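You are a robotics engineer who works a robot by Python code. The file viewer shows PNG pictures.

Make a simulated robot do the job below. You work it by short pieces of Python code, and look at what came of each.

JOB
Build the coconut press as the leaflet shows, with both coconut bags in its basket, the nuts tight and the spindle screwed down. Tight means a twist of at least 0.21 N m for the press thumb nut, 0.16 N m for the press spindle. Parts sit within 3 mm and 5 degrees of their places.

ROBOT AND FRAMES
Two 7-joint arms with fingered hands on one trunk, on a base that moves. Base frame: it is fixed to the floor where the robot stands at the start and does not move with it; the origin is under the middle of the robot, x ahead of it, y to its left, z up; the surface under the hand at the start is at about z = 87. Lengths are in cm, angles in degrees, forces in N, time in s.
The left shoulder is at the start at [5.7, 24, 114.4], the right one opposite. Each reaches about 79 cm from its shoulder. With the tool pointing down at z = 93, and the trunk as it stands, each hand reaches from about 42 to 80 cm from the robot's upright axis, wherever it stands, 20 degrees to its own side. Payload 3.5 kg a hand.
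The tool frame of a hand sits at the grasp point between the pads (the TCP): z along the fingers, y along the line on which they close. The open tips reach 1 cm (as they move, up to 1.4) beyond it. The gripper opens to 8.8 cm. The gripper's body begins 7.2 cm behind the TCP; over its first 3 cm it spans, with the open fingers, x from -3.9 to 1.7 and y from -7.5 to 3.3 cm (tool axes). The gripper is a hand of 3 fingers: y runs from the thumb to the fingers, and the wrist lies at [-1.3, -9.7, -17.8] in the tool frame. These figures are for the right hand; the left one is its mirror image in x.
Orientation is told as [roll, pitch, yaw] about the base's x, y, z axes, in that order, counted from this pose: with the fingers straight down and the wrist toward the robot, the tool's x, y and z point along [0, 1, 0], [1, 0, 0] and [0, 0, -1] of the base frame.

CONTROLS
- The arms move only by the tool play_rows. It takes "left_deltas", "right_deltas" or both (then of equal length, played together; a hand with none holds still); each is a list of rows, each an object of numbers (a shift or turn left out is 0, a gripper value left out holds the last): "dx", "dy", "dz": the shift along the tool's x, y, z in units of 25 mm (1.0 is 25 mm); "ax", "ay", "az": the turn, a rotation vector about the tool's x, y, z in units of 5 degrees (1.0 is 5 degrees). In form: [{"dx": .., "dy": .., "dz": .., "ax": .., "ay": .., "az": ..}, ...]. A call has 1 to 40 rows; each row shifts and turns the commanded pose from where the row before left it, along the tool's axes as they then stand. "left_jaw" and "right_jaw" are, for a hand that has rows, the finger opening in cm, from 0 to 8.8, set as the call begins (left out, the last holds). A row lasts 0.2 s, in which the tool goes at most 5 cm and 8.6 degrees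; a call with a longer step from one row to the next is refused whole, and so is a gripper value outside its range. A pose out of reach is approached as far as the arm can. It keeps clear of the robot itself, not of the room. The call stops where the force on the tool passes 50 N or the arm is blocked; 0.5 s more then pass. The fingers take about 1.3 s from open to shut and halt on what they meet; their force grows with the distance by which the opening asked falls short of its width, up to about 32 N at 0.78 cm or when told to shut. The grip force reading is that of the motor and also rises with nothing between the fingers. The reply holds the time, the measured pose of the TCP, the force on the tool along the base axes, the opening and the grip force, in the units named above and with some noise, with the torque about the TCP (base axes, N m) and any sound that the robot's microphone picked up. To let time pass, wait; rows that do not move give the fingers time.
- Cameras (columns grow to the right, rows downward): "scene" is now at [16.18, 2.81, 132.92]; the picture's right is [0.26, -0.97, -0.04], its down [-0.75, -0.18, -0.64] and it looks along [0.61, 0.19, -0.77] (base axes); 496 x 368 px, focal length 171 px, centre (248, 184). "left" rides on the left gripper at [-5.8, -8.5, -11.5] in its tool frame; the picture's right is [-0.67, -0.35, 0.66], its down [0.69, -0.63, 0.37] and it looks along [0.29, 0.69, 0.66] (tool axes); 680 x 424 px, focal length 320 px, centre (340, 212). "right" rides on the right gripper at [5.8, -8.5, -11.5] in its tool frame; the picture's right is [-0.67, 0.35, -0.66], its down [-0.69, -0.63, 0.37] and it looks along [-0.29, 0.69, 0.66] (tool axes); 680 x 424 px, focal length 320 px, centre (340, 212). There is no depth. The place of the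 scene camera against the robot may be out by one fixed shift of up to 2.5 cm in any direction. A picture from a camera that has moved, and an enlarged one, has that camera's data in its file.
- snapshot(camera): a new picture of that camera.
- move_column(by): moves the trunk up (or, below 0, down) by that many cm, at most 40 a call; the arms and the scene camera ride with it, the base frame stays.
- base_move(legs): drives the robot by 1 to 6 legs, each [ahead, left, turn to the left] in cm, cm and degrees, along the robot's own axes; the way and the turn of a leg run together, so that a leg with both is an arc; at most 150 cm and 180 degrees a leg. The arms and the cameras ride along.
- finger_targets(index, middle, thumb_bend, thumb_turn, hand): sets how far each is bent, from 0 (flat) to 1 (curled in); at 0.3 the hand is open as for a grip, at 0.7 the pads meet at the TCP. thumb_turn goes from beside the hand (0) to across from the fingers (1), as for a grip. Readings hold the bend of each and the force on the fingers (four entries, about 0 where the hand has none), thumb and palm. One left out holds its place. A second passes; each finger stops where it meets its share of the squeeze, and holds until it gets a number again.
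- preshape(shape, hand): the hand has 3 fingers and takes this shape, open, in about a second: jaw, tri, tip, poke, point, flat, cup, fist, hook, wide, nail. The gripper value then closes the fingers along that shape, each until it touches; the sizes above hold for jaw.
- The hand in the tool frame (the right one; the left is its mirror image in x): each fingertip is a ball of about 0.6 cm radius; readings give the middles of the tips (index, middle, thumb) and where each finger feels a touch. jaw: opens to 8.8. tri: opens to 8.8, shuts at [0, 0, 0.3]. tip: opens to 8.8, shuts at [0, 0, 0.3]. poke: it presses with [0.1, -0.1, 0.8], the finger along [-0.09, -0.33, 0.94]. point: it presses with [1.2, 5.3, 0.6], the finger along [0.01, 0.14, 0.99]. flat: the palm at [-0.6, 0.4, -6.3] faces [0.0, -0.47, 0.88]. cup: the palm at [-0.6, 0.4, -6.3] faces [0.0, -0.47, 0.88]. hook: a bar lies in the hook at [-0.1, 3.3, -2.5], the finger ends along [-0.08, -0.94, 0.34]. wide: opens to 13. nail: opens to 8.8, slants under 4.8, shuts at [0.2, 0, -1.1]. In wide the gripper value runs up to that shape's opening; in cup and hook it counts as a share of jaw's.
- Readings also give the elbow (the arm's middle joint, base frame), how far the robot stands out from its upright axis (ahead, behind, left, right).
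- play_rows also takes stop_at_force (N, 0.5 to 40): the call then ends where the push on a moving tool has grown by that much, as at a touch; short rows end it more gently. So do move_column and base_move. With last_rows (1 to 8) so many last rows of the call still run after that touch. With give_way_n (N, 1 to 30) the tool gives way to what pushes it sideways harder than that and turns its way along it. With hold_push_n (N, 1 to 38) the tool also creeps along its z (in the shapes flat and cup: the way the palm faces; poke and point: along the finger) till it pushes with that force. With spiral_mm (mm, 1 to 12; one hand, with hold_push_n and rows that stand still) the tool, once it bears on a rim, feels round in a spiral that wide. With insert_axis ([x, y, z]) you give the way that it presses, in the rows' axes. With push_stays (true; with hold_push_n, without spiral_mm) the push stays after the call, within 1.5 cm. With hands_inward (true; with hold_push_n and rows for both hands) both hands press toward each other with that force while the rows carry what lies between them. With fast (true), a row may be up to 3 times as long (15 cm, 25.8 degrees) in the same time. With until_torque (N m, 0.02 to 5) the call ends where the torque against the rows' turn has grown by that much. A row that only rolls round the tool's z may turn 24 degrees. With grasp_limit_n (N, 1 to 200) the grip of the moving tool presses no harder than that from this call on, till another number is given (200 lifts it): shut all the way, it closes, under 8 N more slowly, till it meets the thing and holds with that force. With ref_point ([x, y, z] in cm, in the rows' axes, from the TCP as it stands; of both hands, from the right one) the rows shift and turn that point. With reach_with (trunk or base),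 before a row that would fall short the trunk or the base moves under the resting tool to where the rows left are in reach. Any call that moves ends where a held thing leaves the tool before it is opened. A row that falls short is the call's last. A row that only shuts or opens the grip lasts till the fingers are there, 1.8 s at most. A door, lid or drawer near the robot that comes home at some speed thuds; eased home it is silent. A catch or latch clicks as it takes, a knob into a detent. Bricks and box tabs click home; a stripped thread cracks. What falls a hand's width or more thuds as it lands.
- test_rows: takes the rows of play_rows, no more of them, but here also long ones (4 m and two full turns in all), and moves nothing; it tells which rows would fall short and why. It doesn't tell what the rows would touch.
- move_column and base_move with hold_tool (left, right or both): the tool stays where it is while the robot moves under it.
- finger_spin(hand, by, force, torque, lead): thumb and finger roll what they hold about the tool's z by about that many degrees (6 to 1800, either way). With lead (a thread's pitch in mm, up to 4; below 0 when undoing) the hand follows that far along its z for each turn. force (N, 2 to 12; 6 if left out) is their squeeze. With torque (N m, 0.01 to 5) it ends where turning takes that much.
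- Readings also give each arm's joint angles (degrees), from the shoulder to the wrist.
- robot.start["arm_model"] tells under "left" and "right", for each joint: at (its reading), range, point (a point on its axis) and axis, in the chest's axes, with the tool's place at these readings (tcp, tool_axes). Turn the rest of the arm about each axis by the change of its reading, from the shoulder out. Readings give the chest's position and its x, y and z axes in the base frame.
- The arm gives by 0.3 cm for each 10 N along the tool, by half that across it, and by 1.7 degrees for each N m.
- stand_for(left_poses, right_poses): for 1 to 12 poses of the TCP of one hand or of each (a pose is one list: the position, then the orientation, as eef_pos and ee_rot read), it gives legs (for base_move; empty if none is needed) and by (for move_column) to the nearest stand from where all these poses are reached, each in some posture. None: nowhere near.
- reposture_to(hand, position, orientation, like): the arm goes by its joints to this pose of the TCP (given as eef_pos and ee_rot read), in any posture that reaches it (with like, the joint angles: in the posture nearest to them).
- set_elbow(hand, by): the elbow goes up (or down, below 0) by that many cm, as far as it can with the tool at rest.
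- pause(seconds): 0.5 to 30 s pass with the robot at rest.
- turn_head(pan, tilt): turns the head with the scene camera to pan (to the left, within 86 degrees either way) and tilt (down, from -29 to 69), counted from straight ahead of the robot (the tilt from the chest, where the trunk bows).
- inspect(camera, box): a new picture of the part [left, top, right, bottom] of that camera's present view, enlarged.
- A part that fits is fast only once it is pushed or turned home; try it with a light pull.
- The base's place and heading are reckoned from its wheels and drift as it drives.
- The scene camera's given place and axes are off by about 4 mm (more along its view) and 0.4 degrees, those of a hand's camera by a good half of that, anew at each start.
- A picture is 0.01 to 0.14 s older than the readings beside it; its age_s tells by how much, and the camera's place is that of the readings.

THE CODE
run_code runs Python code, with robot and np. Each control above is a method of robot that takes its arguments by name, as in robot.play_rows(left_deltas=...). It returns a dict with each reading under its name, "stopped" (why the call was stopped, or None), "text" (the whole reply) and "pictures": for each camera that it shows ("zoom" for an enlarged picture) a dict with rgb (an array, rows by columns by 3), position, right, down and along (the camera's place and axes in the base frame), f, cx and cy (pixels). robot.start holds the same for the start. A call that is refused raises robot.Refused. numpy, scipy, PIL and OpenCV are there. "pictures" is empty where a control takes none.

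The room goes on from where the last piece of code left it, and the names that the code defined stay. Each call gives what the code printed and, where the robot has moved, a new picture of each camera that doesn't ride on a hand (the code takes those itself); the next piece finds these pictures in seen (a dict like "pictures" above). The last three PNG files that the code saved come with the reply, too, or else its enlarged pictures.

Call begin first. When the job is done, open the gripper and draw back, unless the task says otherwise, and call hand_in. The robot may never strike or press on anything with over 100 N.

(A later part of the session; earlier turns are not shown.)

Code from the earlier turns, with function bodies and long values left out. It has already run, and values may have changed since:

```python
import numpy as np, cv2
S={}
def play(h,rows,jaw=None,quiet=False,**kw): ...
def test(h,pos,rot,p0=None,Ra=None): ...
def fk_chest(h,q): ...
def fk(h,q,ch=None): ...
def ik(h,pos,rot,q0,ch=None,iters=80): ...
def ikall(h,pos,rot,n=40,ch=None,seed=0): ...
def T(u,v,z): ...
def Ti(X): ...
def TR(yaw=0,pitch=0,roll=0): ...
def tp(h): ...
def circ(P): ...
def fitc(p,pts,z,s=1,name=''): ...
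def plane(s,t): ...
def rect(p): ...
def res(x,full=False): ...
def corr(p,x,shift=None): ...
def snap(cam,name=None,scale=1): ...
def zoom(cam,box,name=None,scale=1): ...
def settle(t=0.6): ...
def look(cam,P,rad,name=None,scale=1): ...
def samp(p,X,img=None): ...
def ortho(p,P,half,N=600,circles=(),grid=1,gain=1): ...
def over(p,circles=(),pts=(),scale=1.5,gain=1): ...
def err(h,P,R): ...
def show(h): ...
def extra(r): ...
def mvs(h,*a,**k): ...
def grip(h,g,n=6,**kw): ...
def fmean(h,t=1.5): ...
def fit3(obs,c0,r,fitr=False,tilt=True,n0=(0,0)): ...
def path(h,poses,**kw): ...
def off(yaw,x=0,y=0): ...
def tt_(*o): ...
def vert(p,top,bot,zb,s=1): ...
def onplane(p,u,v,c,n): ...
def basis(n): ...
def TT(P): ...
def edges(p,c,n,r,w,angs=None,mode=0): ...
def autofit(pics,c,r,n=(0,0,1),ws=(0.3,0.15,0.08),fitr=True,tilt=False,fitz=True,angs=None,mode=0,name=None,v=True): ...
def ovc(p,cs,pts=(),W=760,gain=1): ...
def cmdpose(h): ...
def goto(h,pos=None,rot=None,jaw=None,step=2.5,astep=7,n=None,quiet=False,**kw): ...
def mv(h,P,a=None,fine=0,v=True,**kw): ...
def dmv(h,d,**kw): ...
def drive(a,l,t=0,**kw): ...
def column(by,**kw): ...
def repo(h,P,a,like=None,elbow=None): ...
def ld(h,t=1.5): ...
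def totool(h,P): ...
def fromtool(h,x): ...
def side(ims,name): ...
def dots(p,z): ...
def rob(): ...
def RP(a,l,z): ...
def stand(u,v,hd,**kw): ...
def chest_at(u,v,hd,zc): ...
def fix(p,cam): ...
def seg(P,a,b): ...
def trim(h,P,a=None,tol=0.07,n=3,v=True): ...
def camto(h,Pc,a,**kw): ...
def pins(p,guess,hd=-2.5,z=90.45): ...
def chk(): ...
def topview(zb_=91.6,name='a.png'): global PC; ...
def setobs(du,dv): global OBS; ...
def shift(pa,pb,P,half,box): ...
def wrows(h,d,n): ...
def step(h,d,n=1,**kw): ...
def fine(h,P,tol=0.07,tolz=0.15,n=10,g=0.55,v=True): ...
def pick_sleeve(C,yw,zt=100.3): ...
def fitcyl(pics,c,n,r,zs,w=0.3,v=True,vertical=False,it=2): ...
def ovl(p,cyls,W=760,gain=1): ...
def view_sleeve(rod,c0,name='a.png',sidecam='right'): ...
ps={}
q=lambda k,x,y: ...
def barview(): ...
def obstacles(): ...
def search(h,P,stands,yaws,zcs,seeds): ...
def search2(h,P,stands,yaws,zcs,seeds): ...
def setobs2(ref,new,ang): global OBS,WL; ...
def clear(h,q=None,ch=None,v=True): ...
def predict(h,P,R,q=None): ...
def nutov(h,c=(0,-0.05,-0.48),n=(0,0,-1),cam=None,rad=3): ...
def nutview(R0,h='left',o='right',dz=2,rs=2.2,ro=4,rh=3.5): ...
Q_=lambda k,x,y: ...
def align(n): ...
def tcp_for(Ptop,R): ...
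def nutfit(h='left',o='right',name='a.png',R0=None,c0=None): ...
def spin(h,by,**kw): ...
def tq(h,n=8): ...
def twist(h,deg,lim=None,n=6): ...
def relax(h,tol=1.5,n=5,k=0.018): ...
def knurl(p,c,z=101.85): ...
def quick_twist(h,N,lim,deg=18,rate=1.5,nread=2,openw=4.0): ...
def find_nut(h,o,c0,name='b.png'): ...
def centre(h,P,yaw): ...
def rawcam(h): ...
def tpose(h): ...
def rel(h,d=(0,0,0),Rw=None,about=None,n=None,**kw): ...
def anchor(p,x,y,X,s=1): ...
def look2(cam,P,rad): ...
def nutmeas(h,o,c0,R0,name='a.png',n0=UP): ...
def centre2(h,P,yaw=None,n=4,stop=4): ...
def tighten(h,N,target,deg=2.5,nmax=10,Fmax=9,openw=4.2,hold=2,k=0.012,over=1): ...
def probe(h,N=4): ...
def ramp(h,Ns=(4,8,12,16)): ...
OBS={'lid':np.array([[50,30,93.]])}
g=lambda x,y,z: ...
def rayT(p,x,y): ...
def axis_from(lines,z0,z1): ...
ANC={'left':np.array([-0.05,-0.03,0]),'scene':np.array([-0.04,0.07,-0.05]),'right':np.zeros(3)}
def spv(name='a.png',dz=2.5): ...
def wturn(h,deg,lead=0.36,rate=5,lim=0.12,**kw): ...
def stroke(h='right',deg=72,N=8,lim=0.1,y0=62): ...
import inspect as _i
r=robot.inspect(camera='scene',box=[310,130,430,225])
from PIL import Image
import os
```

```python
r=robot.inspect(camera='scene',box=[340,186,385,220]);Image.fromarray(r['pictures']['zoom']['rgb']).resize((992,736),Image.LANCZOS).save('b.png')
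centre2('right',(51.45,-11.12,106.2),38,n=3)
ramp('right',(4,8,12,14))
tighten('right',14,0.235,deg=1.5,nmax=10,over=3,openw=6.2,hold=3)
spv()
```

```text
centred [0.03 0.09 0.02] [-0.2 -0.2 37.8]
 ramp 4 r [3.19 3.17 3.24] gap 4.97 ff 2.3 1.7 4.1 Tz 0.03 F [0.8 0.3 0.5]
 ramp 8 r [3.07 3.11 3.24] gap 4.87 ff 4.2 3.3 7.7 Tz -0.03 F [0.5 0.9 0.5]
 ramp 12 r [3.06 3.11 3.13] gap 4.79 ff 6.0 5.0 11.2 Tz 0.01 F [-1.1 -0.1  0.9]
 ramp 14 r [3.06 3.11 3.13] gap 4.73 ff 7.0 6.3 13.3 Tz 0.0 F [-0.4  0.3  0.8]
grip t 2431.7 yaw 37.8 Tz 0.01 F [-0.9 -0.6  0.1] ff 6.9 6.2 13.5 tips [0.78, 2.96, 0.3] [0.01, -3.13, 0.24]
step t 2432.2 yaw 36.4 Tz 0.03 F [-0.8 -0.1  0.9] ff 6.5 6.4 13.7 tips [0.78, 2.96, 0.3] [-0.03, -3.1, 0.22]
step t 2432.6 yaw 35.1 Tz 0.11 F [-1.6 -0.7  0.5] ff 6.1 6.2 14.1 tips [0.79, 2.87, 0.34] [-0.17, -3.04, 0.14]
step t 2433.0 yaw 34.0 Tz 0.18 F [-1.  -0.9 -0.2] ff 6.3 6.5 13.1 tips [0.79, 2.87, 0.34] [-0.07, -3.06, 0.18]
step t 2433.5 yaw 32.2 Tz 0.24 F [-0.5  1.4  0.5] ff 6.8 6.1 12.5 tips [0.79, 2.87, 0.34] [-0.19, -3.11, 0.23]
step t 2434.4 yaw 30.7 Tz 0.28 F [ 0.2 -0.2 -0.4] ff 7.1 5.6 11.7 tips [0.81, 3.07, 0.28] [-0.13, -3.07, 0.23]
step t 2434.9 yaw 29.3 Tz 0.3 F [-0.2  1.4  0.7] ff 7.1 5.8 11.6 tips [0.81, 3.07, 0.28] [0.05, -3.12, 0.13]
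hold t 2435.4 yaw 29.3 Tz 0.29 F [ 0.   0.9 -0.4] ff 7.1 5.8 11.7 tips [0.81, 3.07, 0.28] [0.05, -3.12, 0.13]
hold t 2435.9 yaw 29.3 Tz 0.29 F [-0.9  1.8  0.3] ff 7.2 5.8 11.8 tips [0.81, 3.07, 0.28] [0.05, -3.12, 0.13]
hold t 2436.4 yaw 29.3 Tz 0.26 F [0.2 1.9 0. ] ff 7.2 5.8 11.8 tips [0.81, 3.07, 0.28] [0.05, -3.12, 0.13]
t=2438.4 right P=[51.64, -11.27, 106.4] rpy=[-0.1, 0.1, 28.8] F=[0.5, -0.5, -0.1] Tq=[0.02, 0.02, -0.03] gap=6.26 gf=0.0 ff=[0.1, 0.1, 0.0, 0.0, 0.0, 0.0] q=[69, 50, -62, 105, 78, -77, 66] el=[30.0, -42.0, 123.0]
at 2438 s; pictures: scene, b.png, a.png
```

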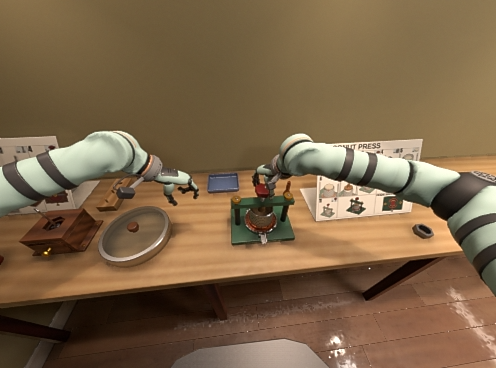

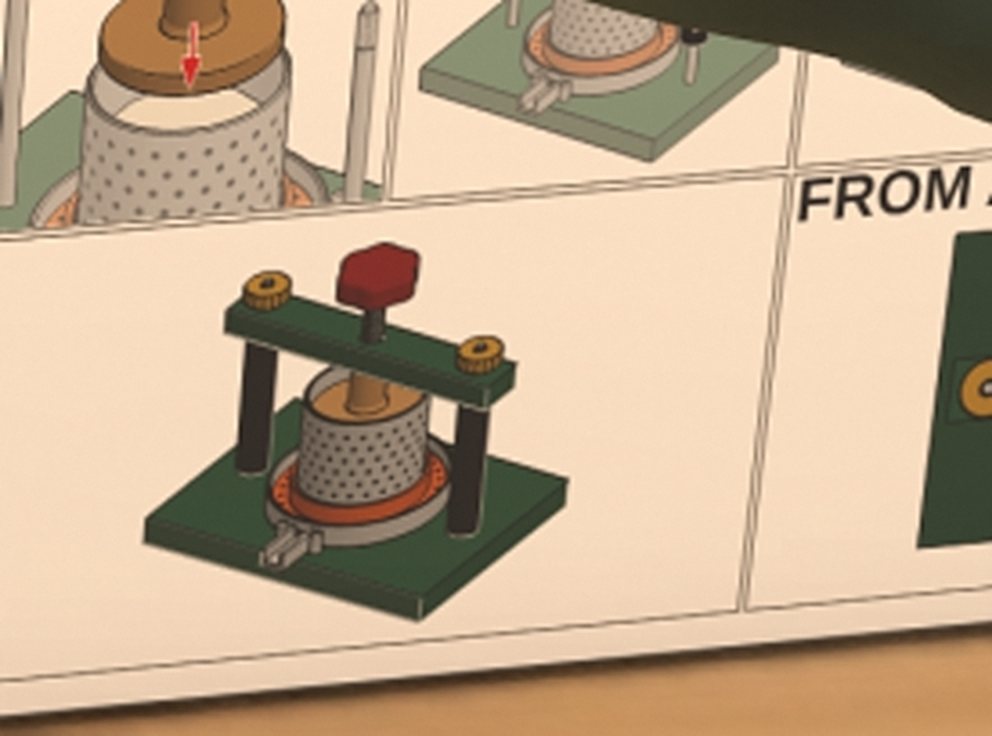

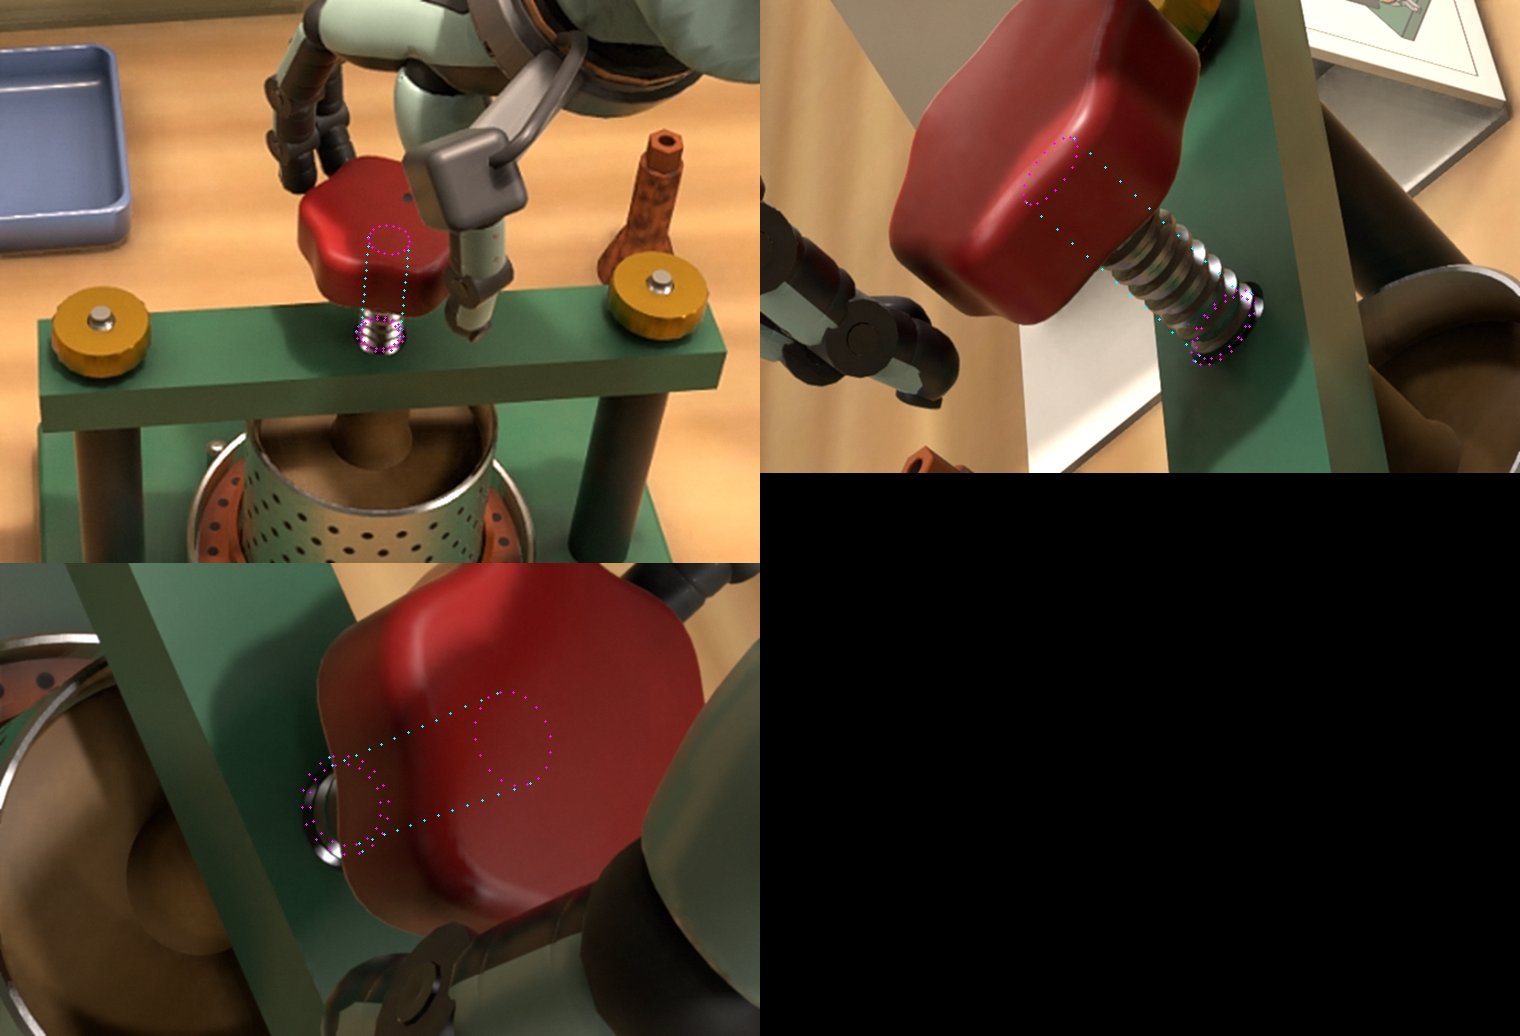

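```python
play('right',[{}]*3,jaw=7.5,quiet=True)
r=rel('right',(0,0,9),n=12,stop_at_force=5);show('right')
snap('left','b.png')
# candidate low view poses of the left camera
for P,a in (((38,4,99),(-40,-20,0)),((38,4,99),(-40,20,0)),((38,4,99),(-40,0,20)),((38,4,99),(-40,0,-20))):
    Rm=TR(*a);c=Ti(TT(np.array(P,float))+Rm@np.array([-5.8,-8.5,-11.5]));al=Ti(Rm@np.array([0.29,0.69,0.66]))
    print(P,a,'cam',c.round(1),'along',al.round(2),'z',Ti(Rm[:,2]).round(2),'wrist',Ti(TT(np.array(P,float))+Rm@np.array([1.3,-9.7,-17.8])).round(1))
print({k:(np.array(v).min(0).round(1),np.array(v).max(0).round(1)) for k,v in OBS.items()})
```

```text
t=2444.6 right P=[51.4, -11.27, 115.09] rpy=[-0.1, 0.1, 28.8] F=[0.8, 0.1, 0.5] Tq=[0.02, -0.02, 0.01] gap=7.46 gf=0.0 ff=[0.1, 0.0, 0.1, 0.0, 0.0, 0.0] q=[79, 54, -59, 106, 93, -84, 67] el=[30.0, -42.0, 128.0]
(38, 4, 99) (-40, -20, 0) cam [ 25.1   7.2 106.9] along [ 0.86 -0.34 -0.38] z [ 0.26 -0.22 -0.94] wrist [ 27.2  14.8 112.4]
(38, 4, 99) (-40, 20, 0) cam [ 31.2   2.2 112.7] along [ 0.51 -0.05 -0.86] z [-0.26  0.22 -0.94] wrist [ 36.5   6.9 119. ]
(38, 4, 99) (-40, 0, 20) cam [ 25.5   2.3 107.8] along [ 0.85 -0.06 -0.52] z [ 0.22  0.26 -0.94] wrist [ 27.4   6.5 116.2]
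(38, 4, 99) (-40, 0, -20) cam [ 30.5   8.3 111.8] along [ 0.56 -0.41 -0.72] z [-0.22 -0.26 -0.94] wrist [ 35.3  15.8 115.3]
{'lid': (array([50., 30., 93.]), array([50., 30., 93.]))}
at 2445 s; pictures: scene, b.png
```

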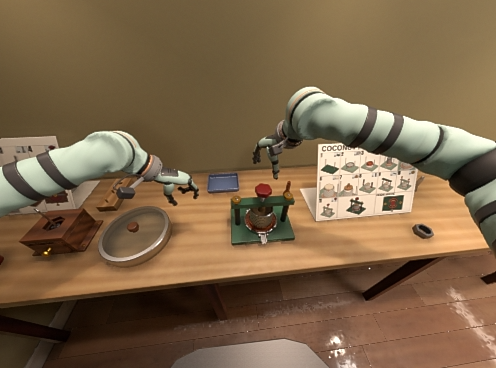

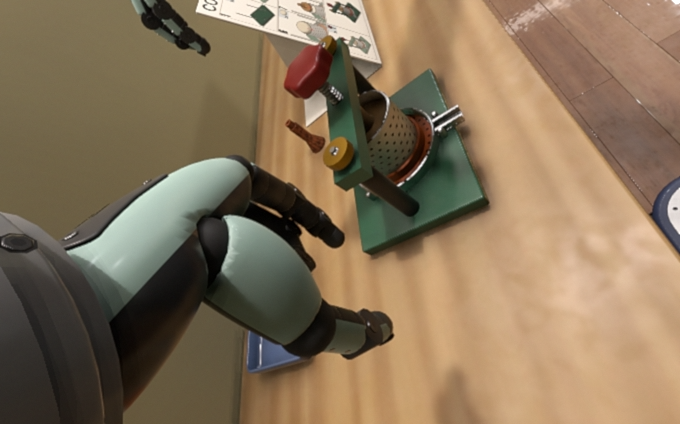

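```python
show('left')
tg=np.array([51.45,-11.15,99.3])
for P in ((42,10,99),(40,9,99),(40,12,98),(42,12,100)):
  for a in ((-68,-30,0),(-68,-20,10),(-55,-25,0),(-68,-30,15),(-45,-25,0)):
    Rm=TR(*a);c=TT(np.array(P,float))+Rm@np.array([-5.8,-8.5,-11.5]);d=Rm.T@(TT(tg)-c)
    x=340+320*d@[-0.67,-0.35,0.66]/(d@[0.29,0.69,0.66]);y=212+320*d@[0.69,-0.63,0.37]/(d@[0.29,0.69,0.66]);c=Ti(c)
    print(P,a,'cam',c.round(1),'px',round(x),round(y),'elev',round(np.degrees(np.arctan((c[2]-99.3)/(51.45-c[0])))))
print(tp('left'));print(test('left',TT(np.array((40,12,98.))),TR(-55,-25,0)))
```

```text
t=2444.6 left P=[47.04, 12.0, 108.19] rpy=[-0.2, 0.3, -67.8] F=[0.5, -0.6, 0.2] Tq=[-0.01, 0.05, 0.01] gap=4.21 gf=0.1 ff=[0.0, 0.1, 0.0, 0.0, 0.0, 0.1] q=[65, 62, -56, 104, 114, -68, 1] el=[25.0, 42.0, 125.0]
(42, 10, 99) (-68, -30, 0) cam [ 31.7  20.  104.7] px 345 168 elev 15
(42, 10, 99) (-68, -20, 10) cam [ 30.5  17.8 105.8] px 326 136 elev 17
(42, 10, 99) (-55, -25, 0) cam [ 30.   17.  105.8] px 364 121 elev 17
(42, 10, 99) (-68, -30, 15) cam [ 29.5  18.1 103.1] px 362 148 elev 10
(42, 10, 99) (-45, -25, 0) cam [ 29.   14.8 105.8] px 392 93 elev 16
(40, 9, 99) (-68, -30, 0) cam [ 29.7  19.  104.7] px 332 182 elev 14
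(40, 9, 99) (-68, -20, 10) cam [ 28.5  16.8 105.8] px 316 153 elev 16
(40, 9, 99) (-55, -25, 0) cam [ 28.   16.  105.8] px 350 136 elev 16
(40, 9, 99) (-68, -30, 15) cam [ 27.5  17.1 103.1] px 352 165 elev 9
(40, 9, 99) (-45, -25, 0) cam [ 27.   13.8 105.8] px 376 109 elev 15
(40, 12, 98) (-68, -30, 0) cam [ 29.7  22.  103.7] px 333 164 elev 11
(40, 12, 98) (-68, -20, 10) cam [ 28.5  19.8 104.8] px 313 132 elev 13
(40, 12, 98) (-55, -25, 0) cam [ 28.   19.  104.8] px 352 115 elev 13
(40, 12, 98) (-68, -30, 15) cam [ 27.5  20.1 102.1] px 351 146 elev 7
(40, 12, 98) (-45, -25, 0) cam [ 27.   16.8 104.8] px 381 84 elev 13
(42, 12, 100) (-68, -30, 0) cam [ 31.7  22.  105.7] px 355 165 elev 18
(42, 12, 100) (-68, -20, 10) cam [ 30.5  19.8 106.8] px 336 130 elev 20
(42, 12, 100) (-55, -25, 0) cam [ 30.   19.  106.8] px 376 117 elev 19
(42, 12, 100) (-68, -30, 15) cam [ 29.5  20.1 104.1] px 373 142 elev 12
(42, 12, 100) (-45, -25, 0) cam [ 29.   16.8 106.8] px 406 88 elev 19
(array([ 47.04,  12.  , 108.19]), array([ -0.2,   0.3, -67.8]))
every row is in reach
left fingertips at the last pose, as now bent (base frame): [[35.2, 24.1, 98.9], [31.8, 27.2, 101.5], [31.1, 27.0, 96.6]]
{'stopped': None, 'text': 'every row is in reach\nleft fingertips at the last pose, as now bent (base frame): [[35.2, 24.1, 98.9], [31.8, 27.2, 101.5], [31.1, 27.0, 96.6]]', 'every row is in reach': '', 'left fingertips at the last pose, as now bent (base frame)': [[35.2, 24.1, 98.9], [31.8, 27.2, 101.5], [31.1, 27.0, 96.6]], 'pictures': {}}
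at 2445 s; pictures: scene
```

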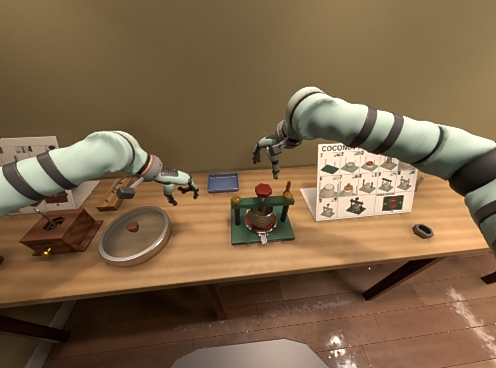

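```python
mv('left',(40,12,104),(-55,-25,0));clear('left')
mv('left',(40,12,98.5),(-55,-25,0));clear('left');settle(0.5)
def upright(p):
    im=Image.fromarray(p['rgb']);up=np.array([np.array(p['right'])[2],np.array(p['down'])[2]])
    ang=np.degrees(np.arctan2(up[0],-up[1]));im=im.resize((im.width*2,im.height*2),Image.LANCZOS)
    return im.rotate(ang,resample=Image.BICUBIC,expand=True)
p1=look('left',np.array([51.45,-11.15,99.0]),4);upright(p1).save('a.png')
p2=look('left',np.array([51.45,-11.15,97]),12);upright(p2).save('b.png')
```

```text
t=2446.6 left P=[39.95, 12.11, 104.23] rpy=[-0.0, -24.6, -55.1] F=[-0.5, -0.8, 0.6] Tq=[-0.02, 0.01, 0.0] gap=4.21 gf=0.0 ff=[0.0, 0.1, 0.1, 0.1, 0.1, 0.1] q=[31, 73, -44, 128, 74, -29, 11] el=[13.0, 48.0, 119.0]
   clear [(22.2, 'wrist', 'table'), (22.6, 'wrist', 'lid'), (23.7, 'hand', 'lid'), (23.9, 'camarm', 'table')]
t=2448.0 left P=[40.01, 12.16, 98.65] rpy=[-0.0, -24.6, -55.1] F=[-0.5, -0.9, 0.1] Tq=[0.01, -0.03, 0.0] gap=4.21 gf=0.0 ff=[0.0, 0.0, 0.0, 0.1, 0.1, 0.1] q=[27, 68, -48, 123, 69, -24, 4] el=[13.0, 48.0, 116.0]
   clear [(16.7, 'wrist', 'table'), (18.4, 'camarm', 'table'), (18.7, 'wrist', 'lid'), (18.9, 'fore', 'table')]
at 2449 s; pictures: scene, a.png, b.png
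```

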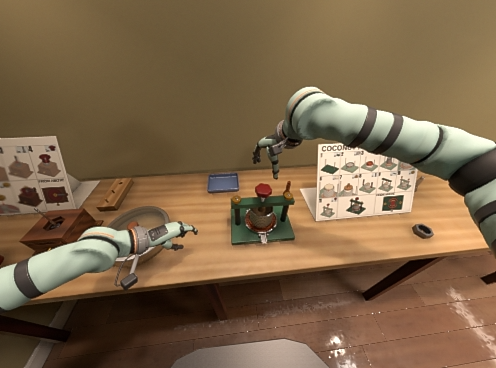

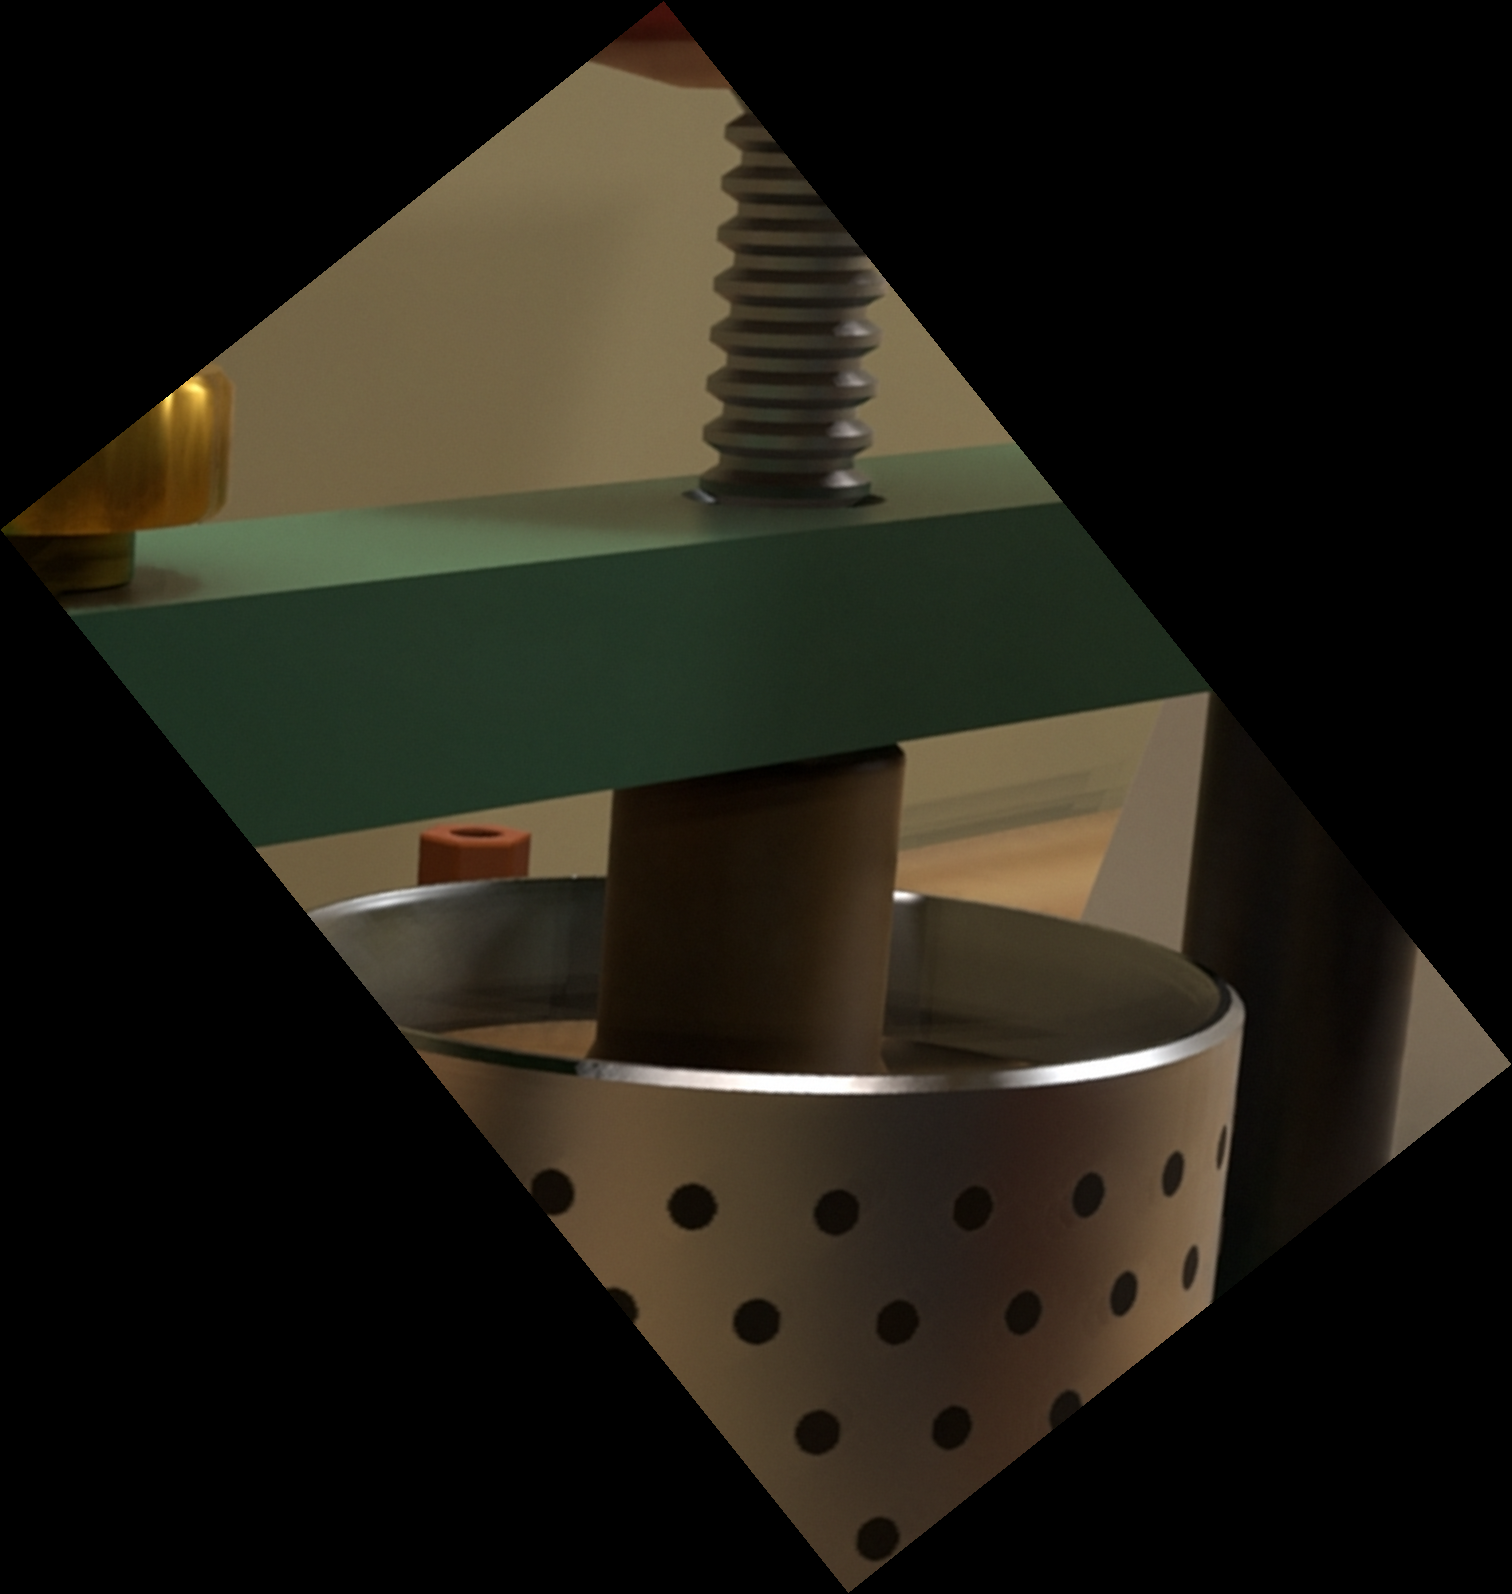

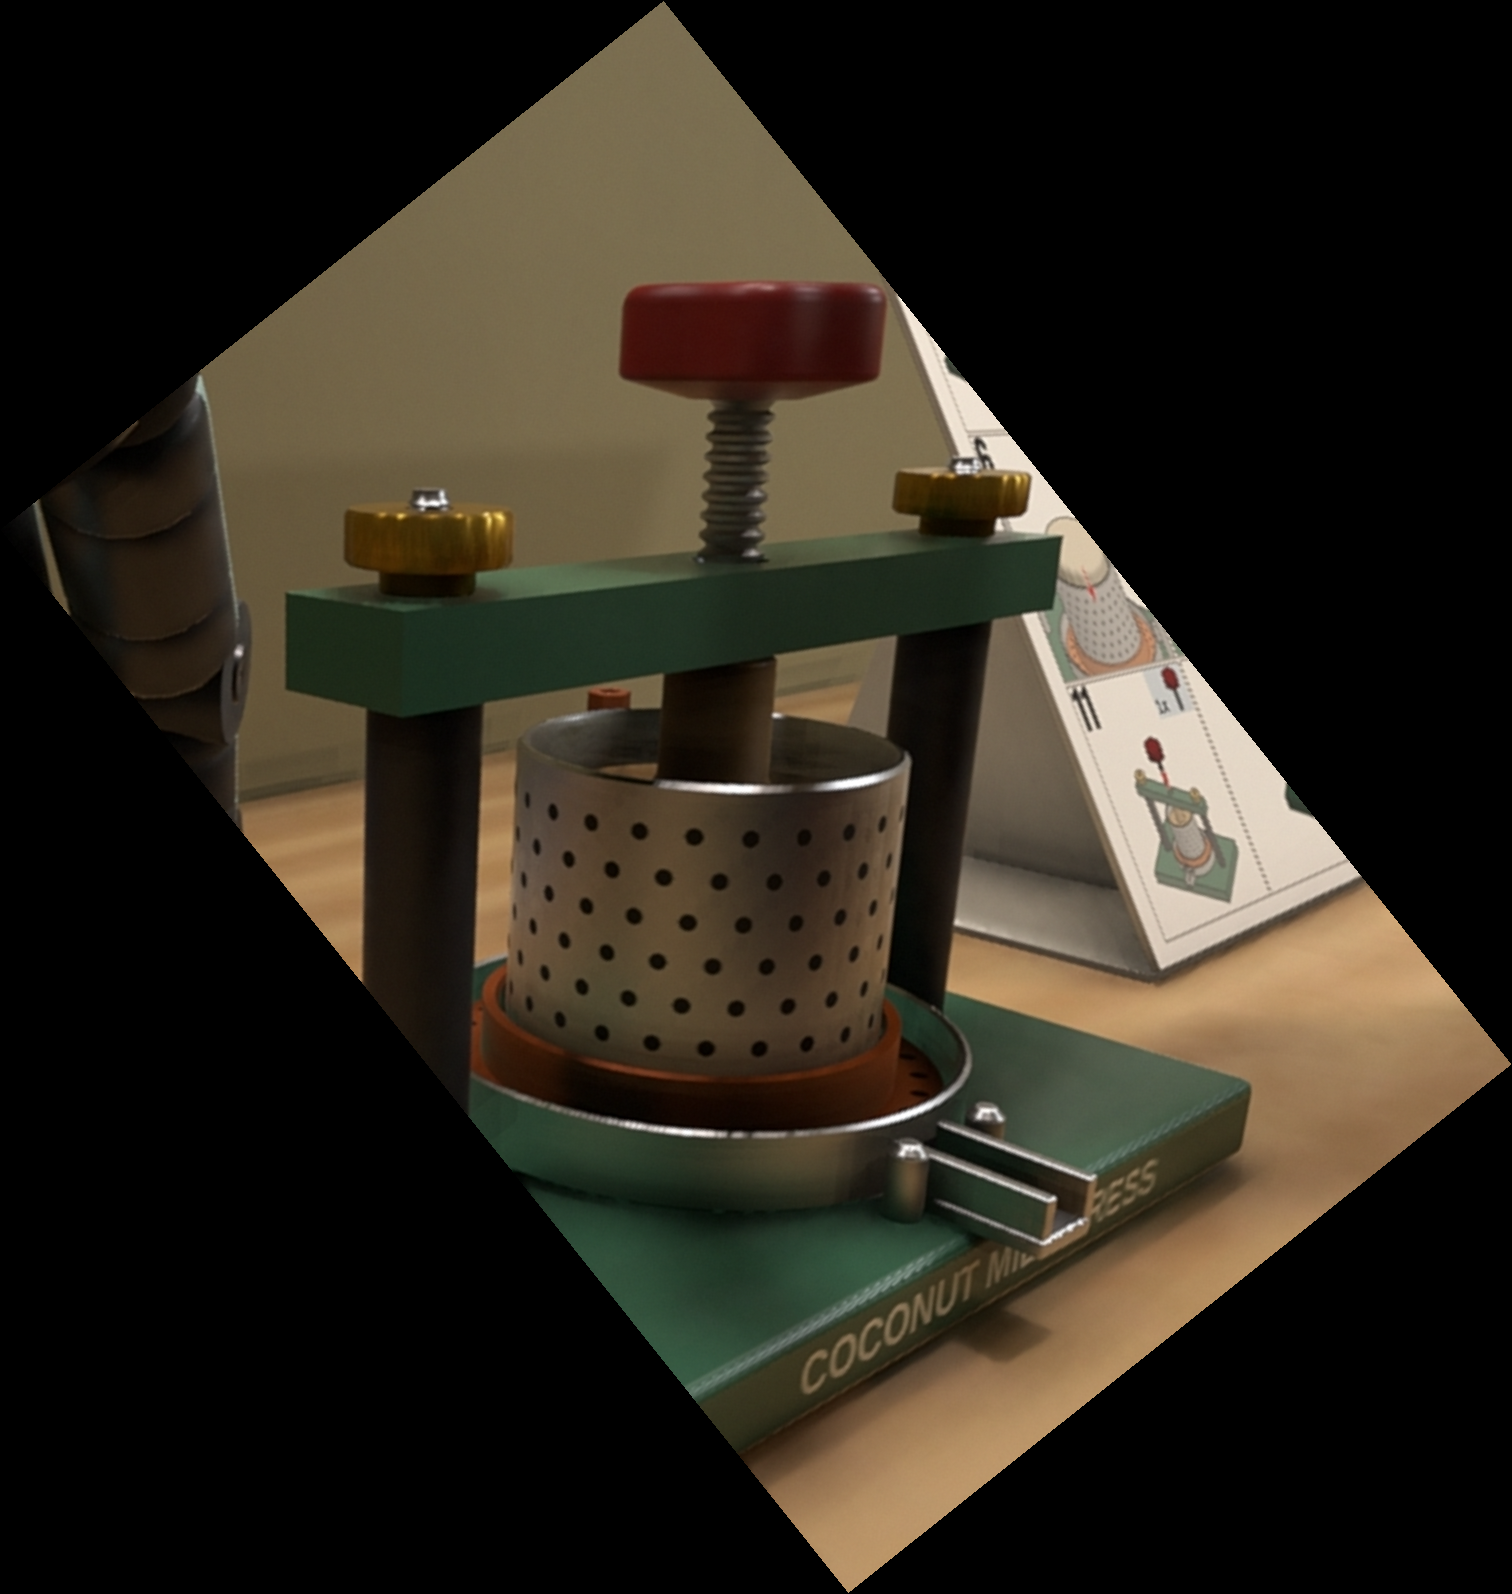

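```python
print(test('left',TT(np.array((40,11,95.5))),TR(-68,-30,15))['text'])
mv('left',(40,11,98.5),(-68,-30,15));clear('left')
mv('left',(40,11,95.4),(-68,-30,15));clear('left');settle(0.5)
p1=look('left',np.array([51.45,-11.15,99.3]),2.5);print(Ti(np.array(p1['position'])))
from PIL import ImageEnhance
im=upright(p1);im=im.point(lambda v:int(255*(v/255)**0.6));im.resize((im.width*2//3,im.height*2//3)).save('a.png')
```

```text
every row is in reach
left fingertips at the last pose, as now bent (base frame): [[35.2, 22.7, 96.7], [31.6, 25.9, 98.9], [32.0, 26.3, 94.0]]
every row is in reach
left fingertips at the last pose, as now bent (base frame): [[35.2, 22.7, 96.7], [31.6, 25.9, 98.9], [32.0, 26.3, 94.0]]
t=2450.0 left P=[39.95, 10.93, 98.44] rpy=[14.9, -30.1, -67.7] F=[0.4, -0.3, 0.3] Tq=[0.04, -0.03, -0.02] gap=4.21 gf=0.0 ff=[0.0, 0.0, 0.0, 0.0, 0.0, 0.1] q=[25, 67, -49, 123, 61, -15, -9] el=[12.0, 47.0, 115.0]
   clear [(15.4, 'camarm', 'table'), (15.8, 'wrist', 'table'), (17.2, 'fore', 'table'), (19.3, 'wrist', 'lid')]
t=2451.3 left P=[40.1, 11.2, 95.61] rpy=[14.9, -30.1, -67.7] F=[-0.6, -0.4, -0.3] Tq=[-0.01, 0.03, 0.0] gap=4.21 gf=0.1 ff=[0.0, 0.1, 0.1, 0.0, 0.0, 0.0] q=[24, 65, -53, 119, 60, -10, -13] el=[12.0, 47.0, 114.0]
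   clear [(12.4, 'camarm', 'table'), (12.7, 'wrist', 'table'), (14.1, 'fore', 'table'), (17.6, 'wrist', 'lid')]
[26.89346854 19.33451832 99.5428855 ]
at 2452 s; pictures: scene, a.png
```

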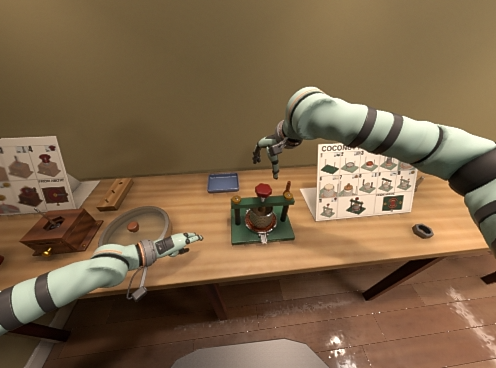

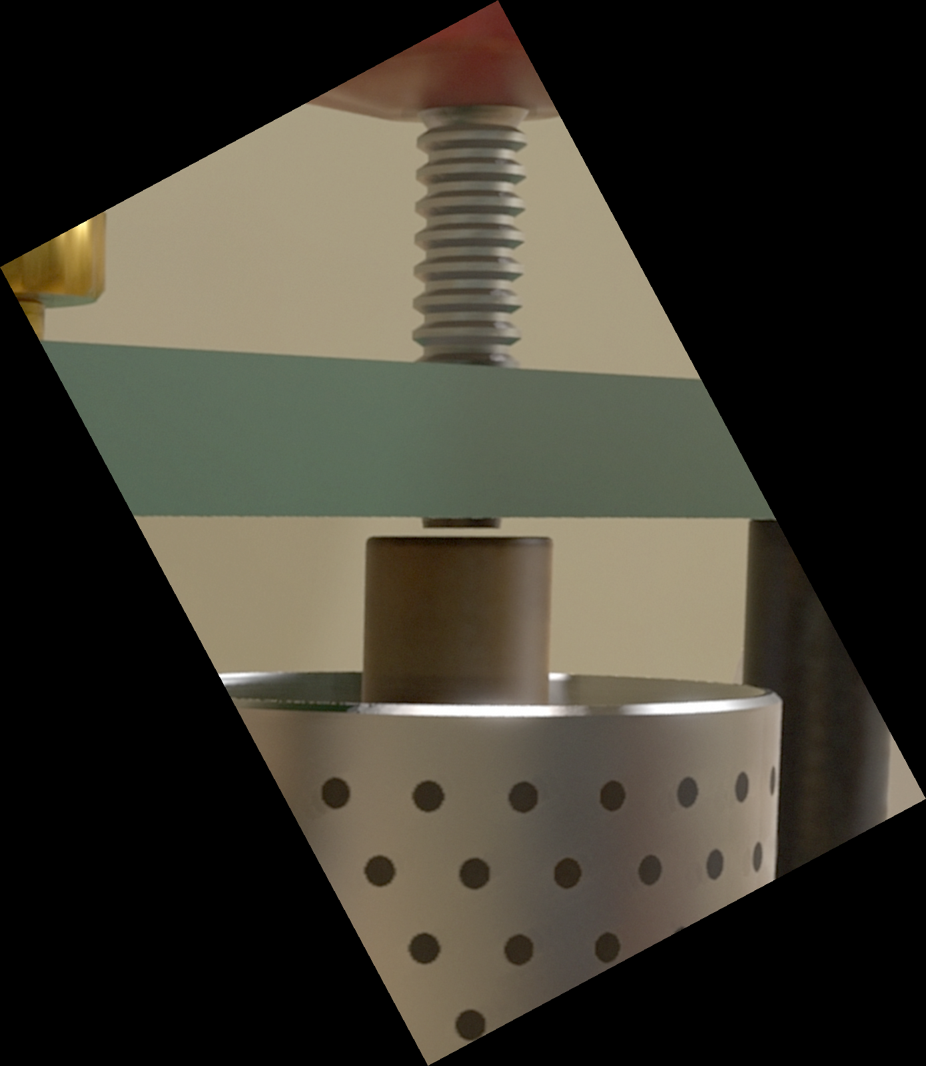

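```python
mv('left',(40,12,104),(-55,-25,0))
mv('left',(45,13,108),(-68,0,0));clear('left')
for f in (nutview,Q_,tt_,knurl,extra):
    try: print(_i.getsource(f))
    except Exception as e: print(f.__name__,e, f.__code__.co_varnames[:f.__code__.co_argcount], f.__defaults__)
print(ANC)
```

```text
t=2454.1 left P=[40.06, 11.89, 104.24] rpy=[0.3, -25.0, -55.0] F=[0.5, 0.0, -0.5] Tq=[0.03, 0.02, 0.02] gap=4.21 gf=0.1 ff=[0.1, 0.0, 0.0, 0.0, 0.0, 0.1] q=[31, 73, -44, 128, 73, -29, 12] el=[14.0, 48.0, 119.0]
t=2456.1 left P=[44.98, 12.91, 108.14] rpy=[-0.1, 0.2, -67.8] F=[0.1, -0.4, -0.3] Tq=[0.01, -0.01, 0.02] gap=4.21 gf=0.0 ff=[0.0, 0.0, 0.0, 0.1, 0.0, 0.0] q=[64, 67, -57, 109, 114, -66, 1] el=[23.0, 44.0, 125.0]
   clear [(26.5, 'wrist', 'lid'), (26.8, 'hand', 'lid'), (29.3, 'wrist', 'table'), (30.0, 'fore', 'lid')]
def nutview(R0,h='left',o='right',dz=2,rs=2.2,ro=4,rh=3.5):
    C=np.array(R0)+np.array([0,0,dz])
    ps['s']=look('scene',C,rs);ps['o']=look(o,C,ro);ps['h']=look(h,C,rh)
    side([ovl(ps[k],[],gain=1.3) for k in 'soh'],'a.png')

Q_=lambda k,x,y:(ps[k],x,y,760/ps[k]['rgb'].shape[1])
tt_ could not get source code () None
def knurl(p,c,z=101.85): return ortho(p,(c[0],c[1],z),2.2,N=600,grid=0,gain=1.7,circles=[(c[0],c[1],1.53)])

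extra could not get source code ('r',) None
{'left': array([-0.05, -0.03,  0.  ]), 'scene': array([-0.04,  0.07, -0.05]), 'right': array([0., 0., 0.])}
at 2456 s; pictures: scene
```

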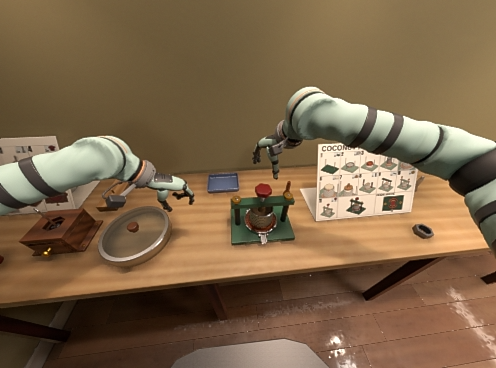

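```python
play('right',[{}]*3,jaw=4.4,quiet=True)
mv('right',(51.3,-2.4,114),(25,0,0));clear('right')
r=rel('right',(0,0,-6.5),n=10,stop_at_force=4);show('right')
nutview((51.3,-2.4,103.3),h='right',o='left',dz=0,rs=2.0,ro=3,rh=3)
print(tpose('right'))
```

```text
t=2459.6 right P=[51.31, -2.16, 113.82] rpy=[-0.0, -0.3, 25.1] F=[-0.3, 0.2, -0.1] Tq=[-0.03, 0.03, -0.03] gap=4.48 gf=0.0 ff=[0.1, 0.1, 0.0, 0.0, 0.1, 0.1] q=[85, 39, -65, 98, 87, -88, 81] el=[33.0, -34.0, 129.0]
   clear [(31.4, 'hand', 'wall'), (34.8, 'upper', 'table'), (35.0, 'wrist', 'wall'), (35.1, 'wrist', 'table')]
t=2463.1 right P=[51.44, -2.15, 107.41] rpy=[-0.0, -0.3, 25.1] F=[-0.3, -0.1, 0.0] Tq=[-0.0, 0.02, -0.02] gap=4.48 gf=0.1 ff=[0.1, 0.1, 0.1, 0.0, 0.0, 0.0] q=[78, 37, -68, 98, 77, -83, 80] el=[33.0, -35.0, 124.0]
[ 51.40444759  -2.06019278 107.4692087 ]
at 2463 s; pictures: scene, a.png
```

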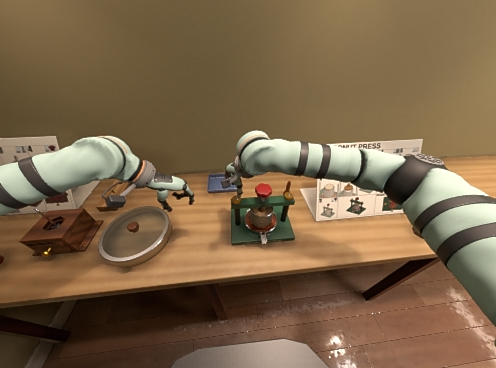

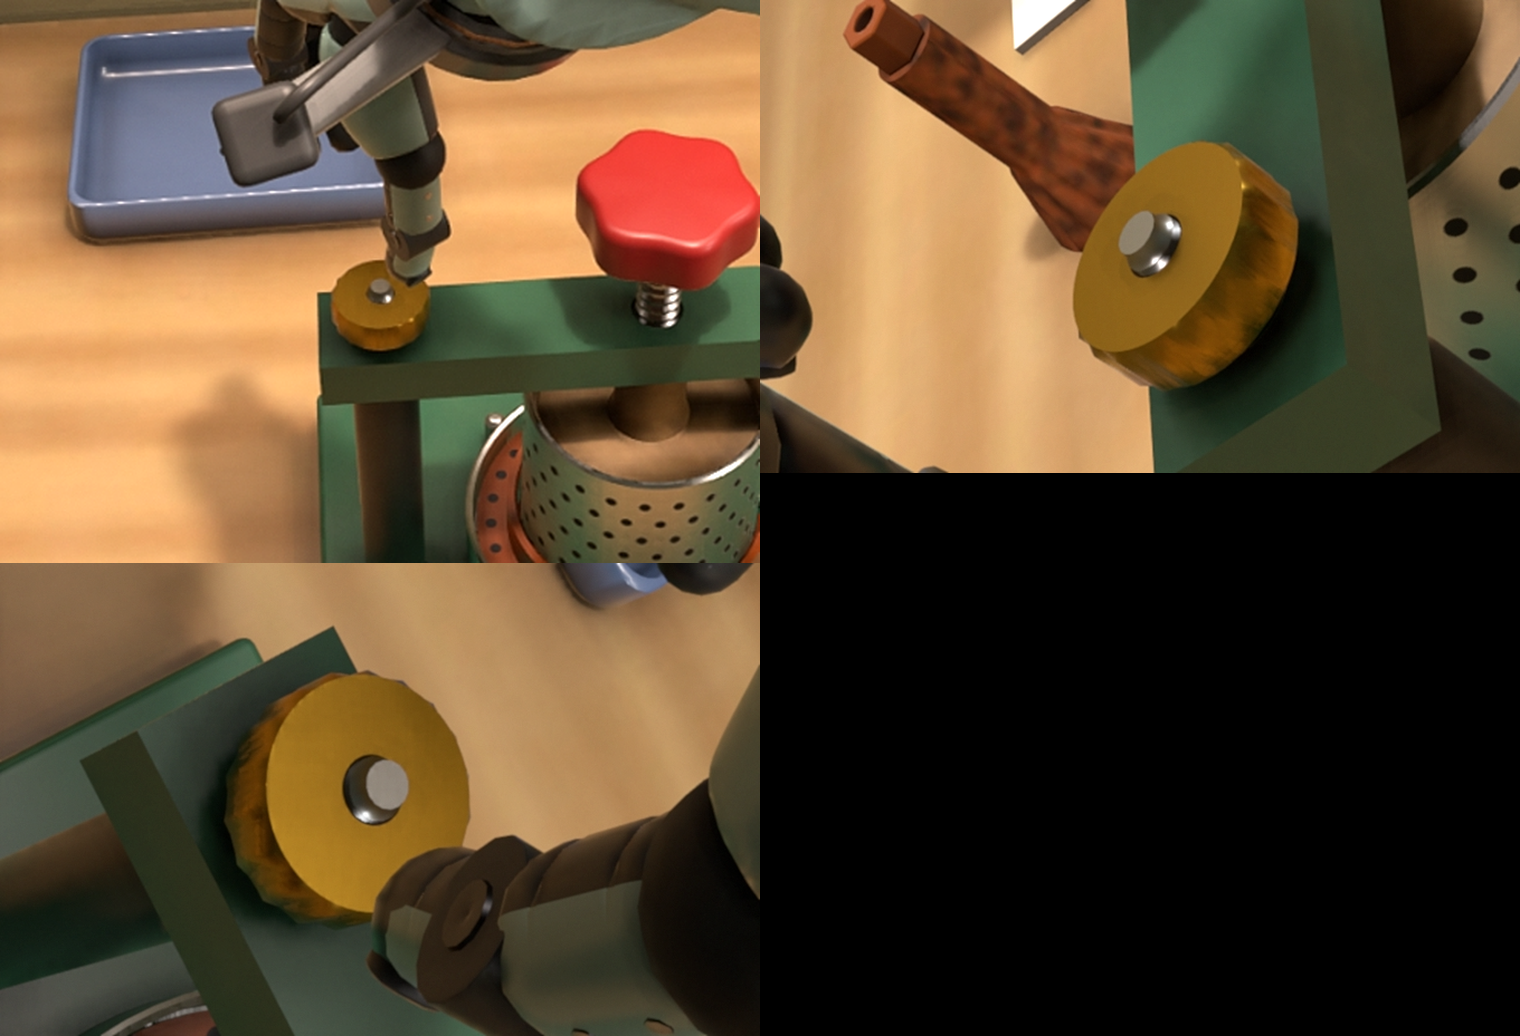

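```python
print(tt_(Q_('s',379,286),Q_('o',1136-760,233),Q_('h',387,784-563)))
print(tt_(Q_('o',1136-760,233),Q_('h',387,784-563)))
print(tt_(Q_('s',379,286),Q_('h',387,784-563)))
p=ps['h'];c=Ti(np.array(p['position']));d=Ti(np.array(p['along'])+(387*680/760-p['cx'])/p['f']*np.array(p['right'])+((784-563)*680/760-p['cy'])/p['f']*np.array(p['down']))
for z in (103.2,103.3): print(c+d*(z-c[2])/d[2])
K0=ps['o']
```

```text
(array([ 51.21,  -2.4 , 103.27]), [0.02, 0.04, 0.04])
(array([ 51.19,  -2.38, 103.3 ]), [0.04, 0.04])
(array([ 51.17,  -2.4 , 103.29]), [0.02, 0.02])
[ 51.2139252   -2.39381834 103.2       ]
[ 51.14879295  -2.38116088 103.3       ]
at 2463 s; pictures: none, as the robot has not moved
```

```python
NL=np.array([51.21,-2.39])
centre2('right',(*NL,104.3),25,n=2)
centre2('right',(*NL,102.65),25,n=4)
play('right',[{}]*3,jaw=3.7,quiet=True);settle(0.5);show('right')
ramp('right',(4,8,12))
nutview((*NL,102.4),h='right',o='left',dz=0,rs=2.0,ro=3,rh=3)
```

```text
centred [-0.08  0.01  0.03] [ 0.  -0.4 25.1]
centred [ 0.02 -0.    0.01] [ 0.2  0.3 24.6]
t=2476.4 right P=[51.2, -2.51, 102.62] rpy=[0.2, 0.3, 24.6] F=[0.5, -0.1, 0.4] Tq=[-0.01, 0.01, -0.04] gap=3.68 gf=0.0 ff=[0.0, 0.0, 0.1, 0.1, 0.0, 0.0] q=[73, 35, -70, 97, 70, -79, 80] el=[33.0, -34.0, 122.0]
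 ramp 4 r [1.93 1.9  1.7 ] gap 2.31 ff 0.5 1.5 1.4 Tz 0.01 F [1.1 1.1 0.7]
 ramp 8 r [1.73 1.73 1.74] gap 2.1 ff 1.7 3.0 3.9 Tz 0.0 F [1.2 0.8 0.8]
 ramp 12 r [1.73 1.73 1.59] gap 1.94 ff 3.2 4.5 6.9 Tz 0.01 F [ 1.1 -0.7 -0.2]
at 2480 s; pictures: scene, a.png
```

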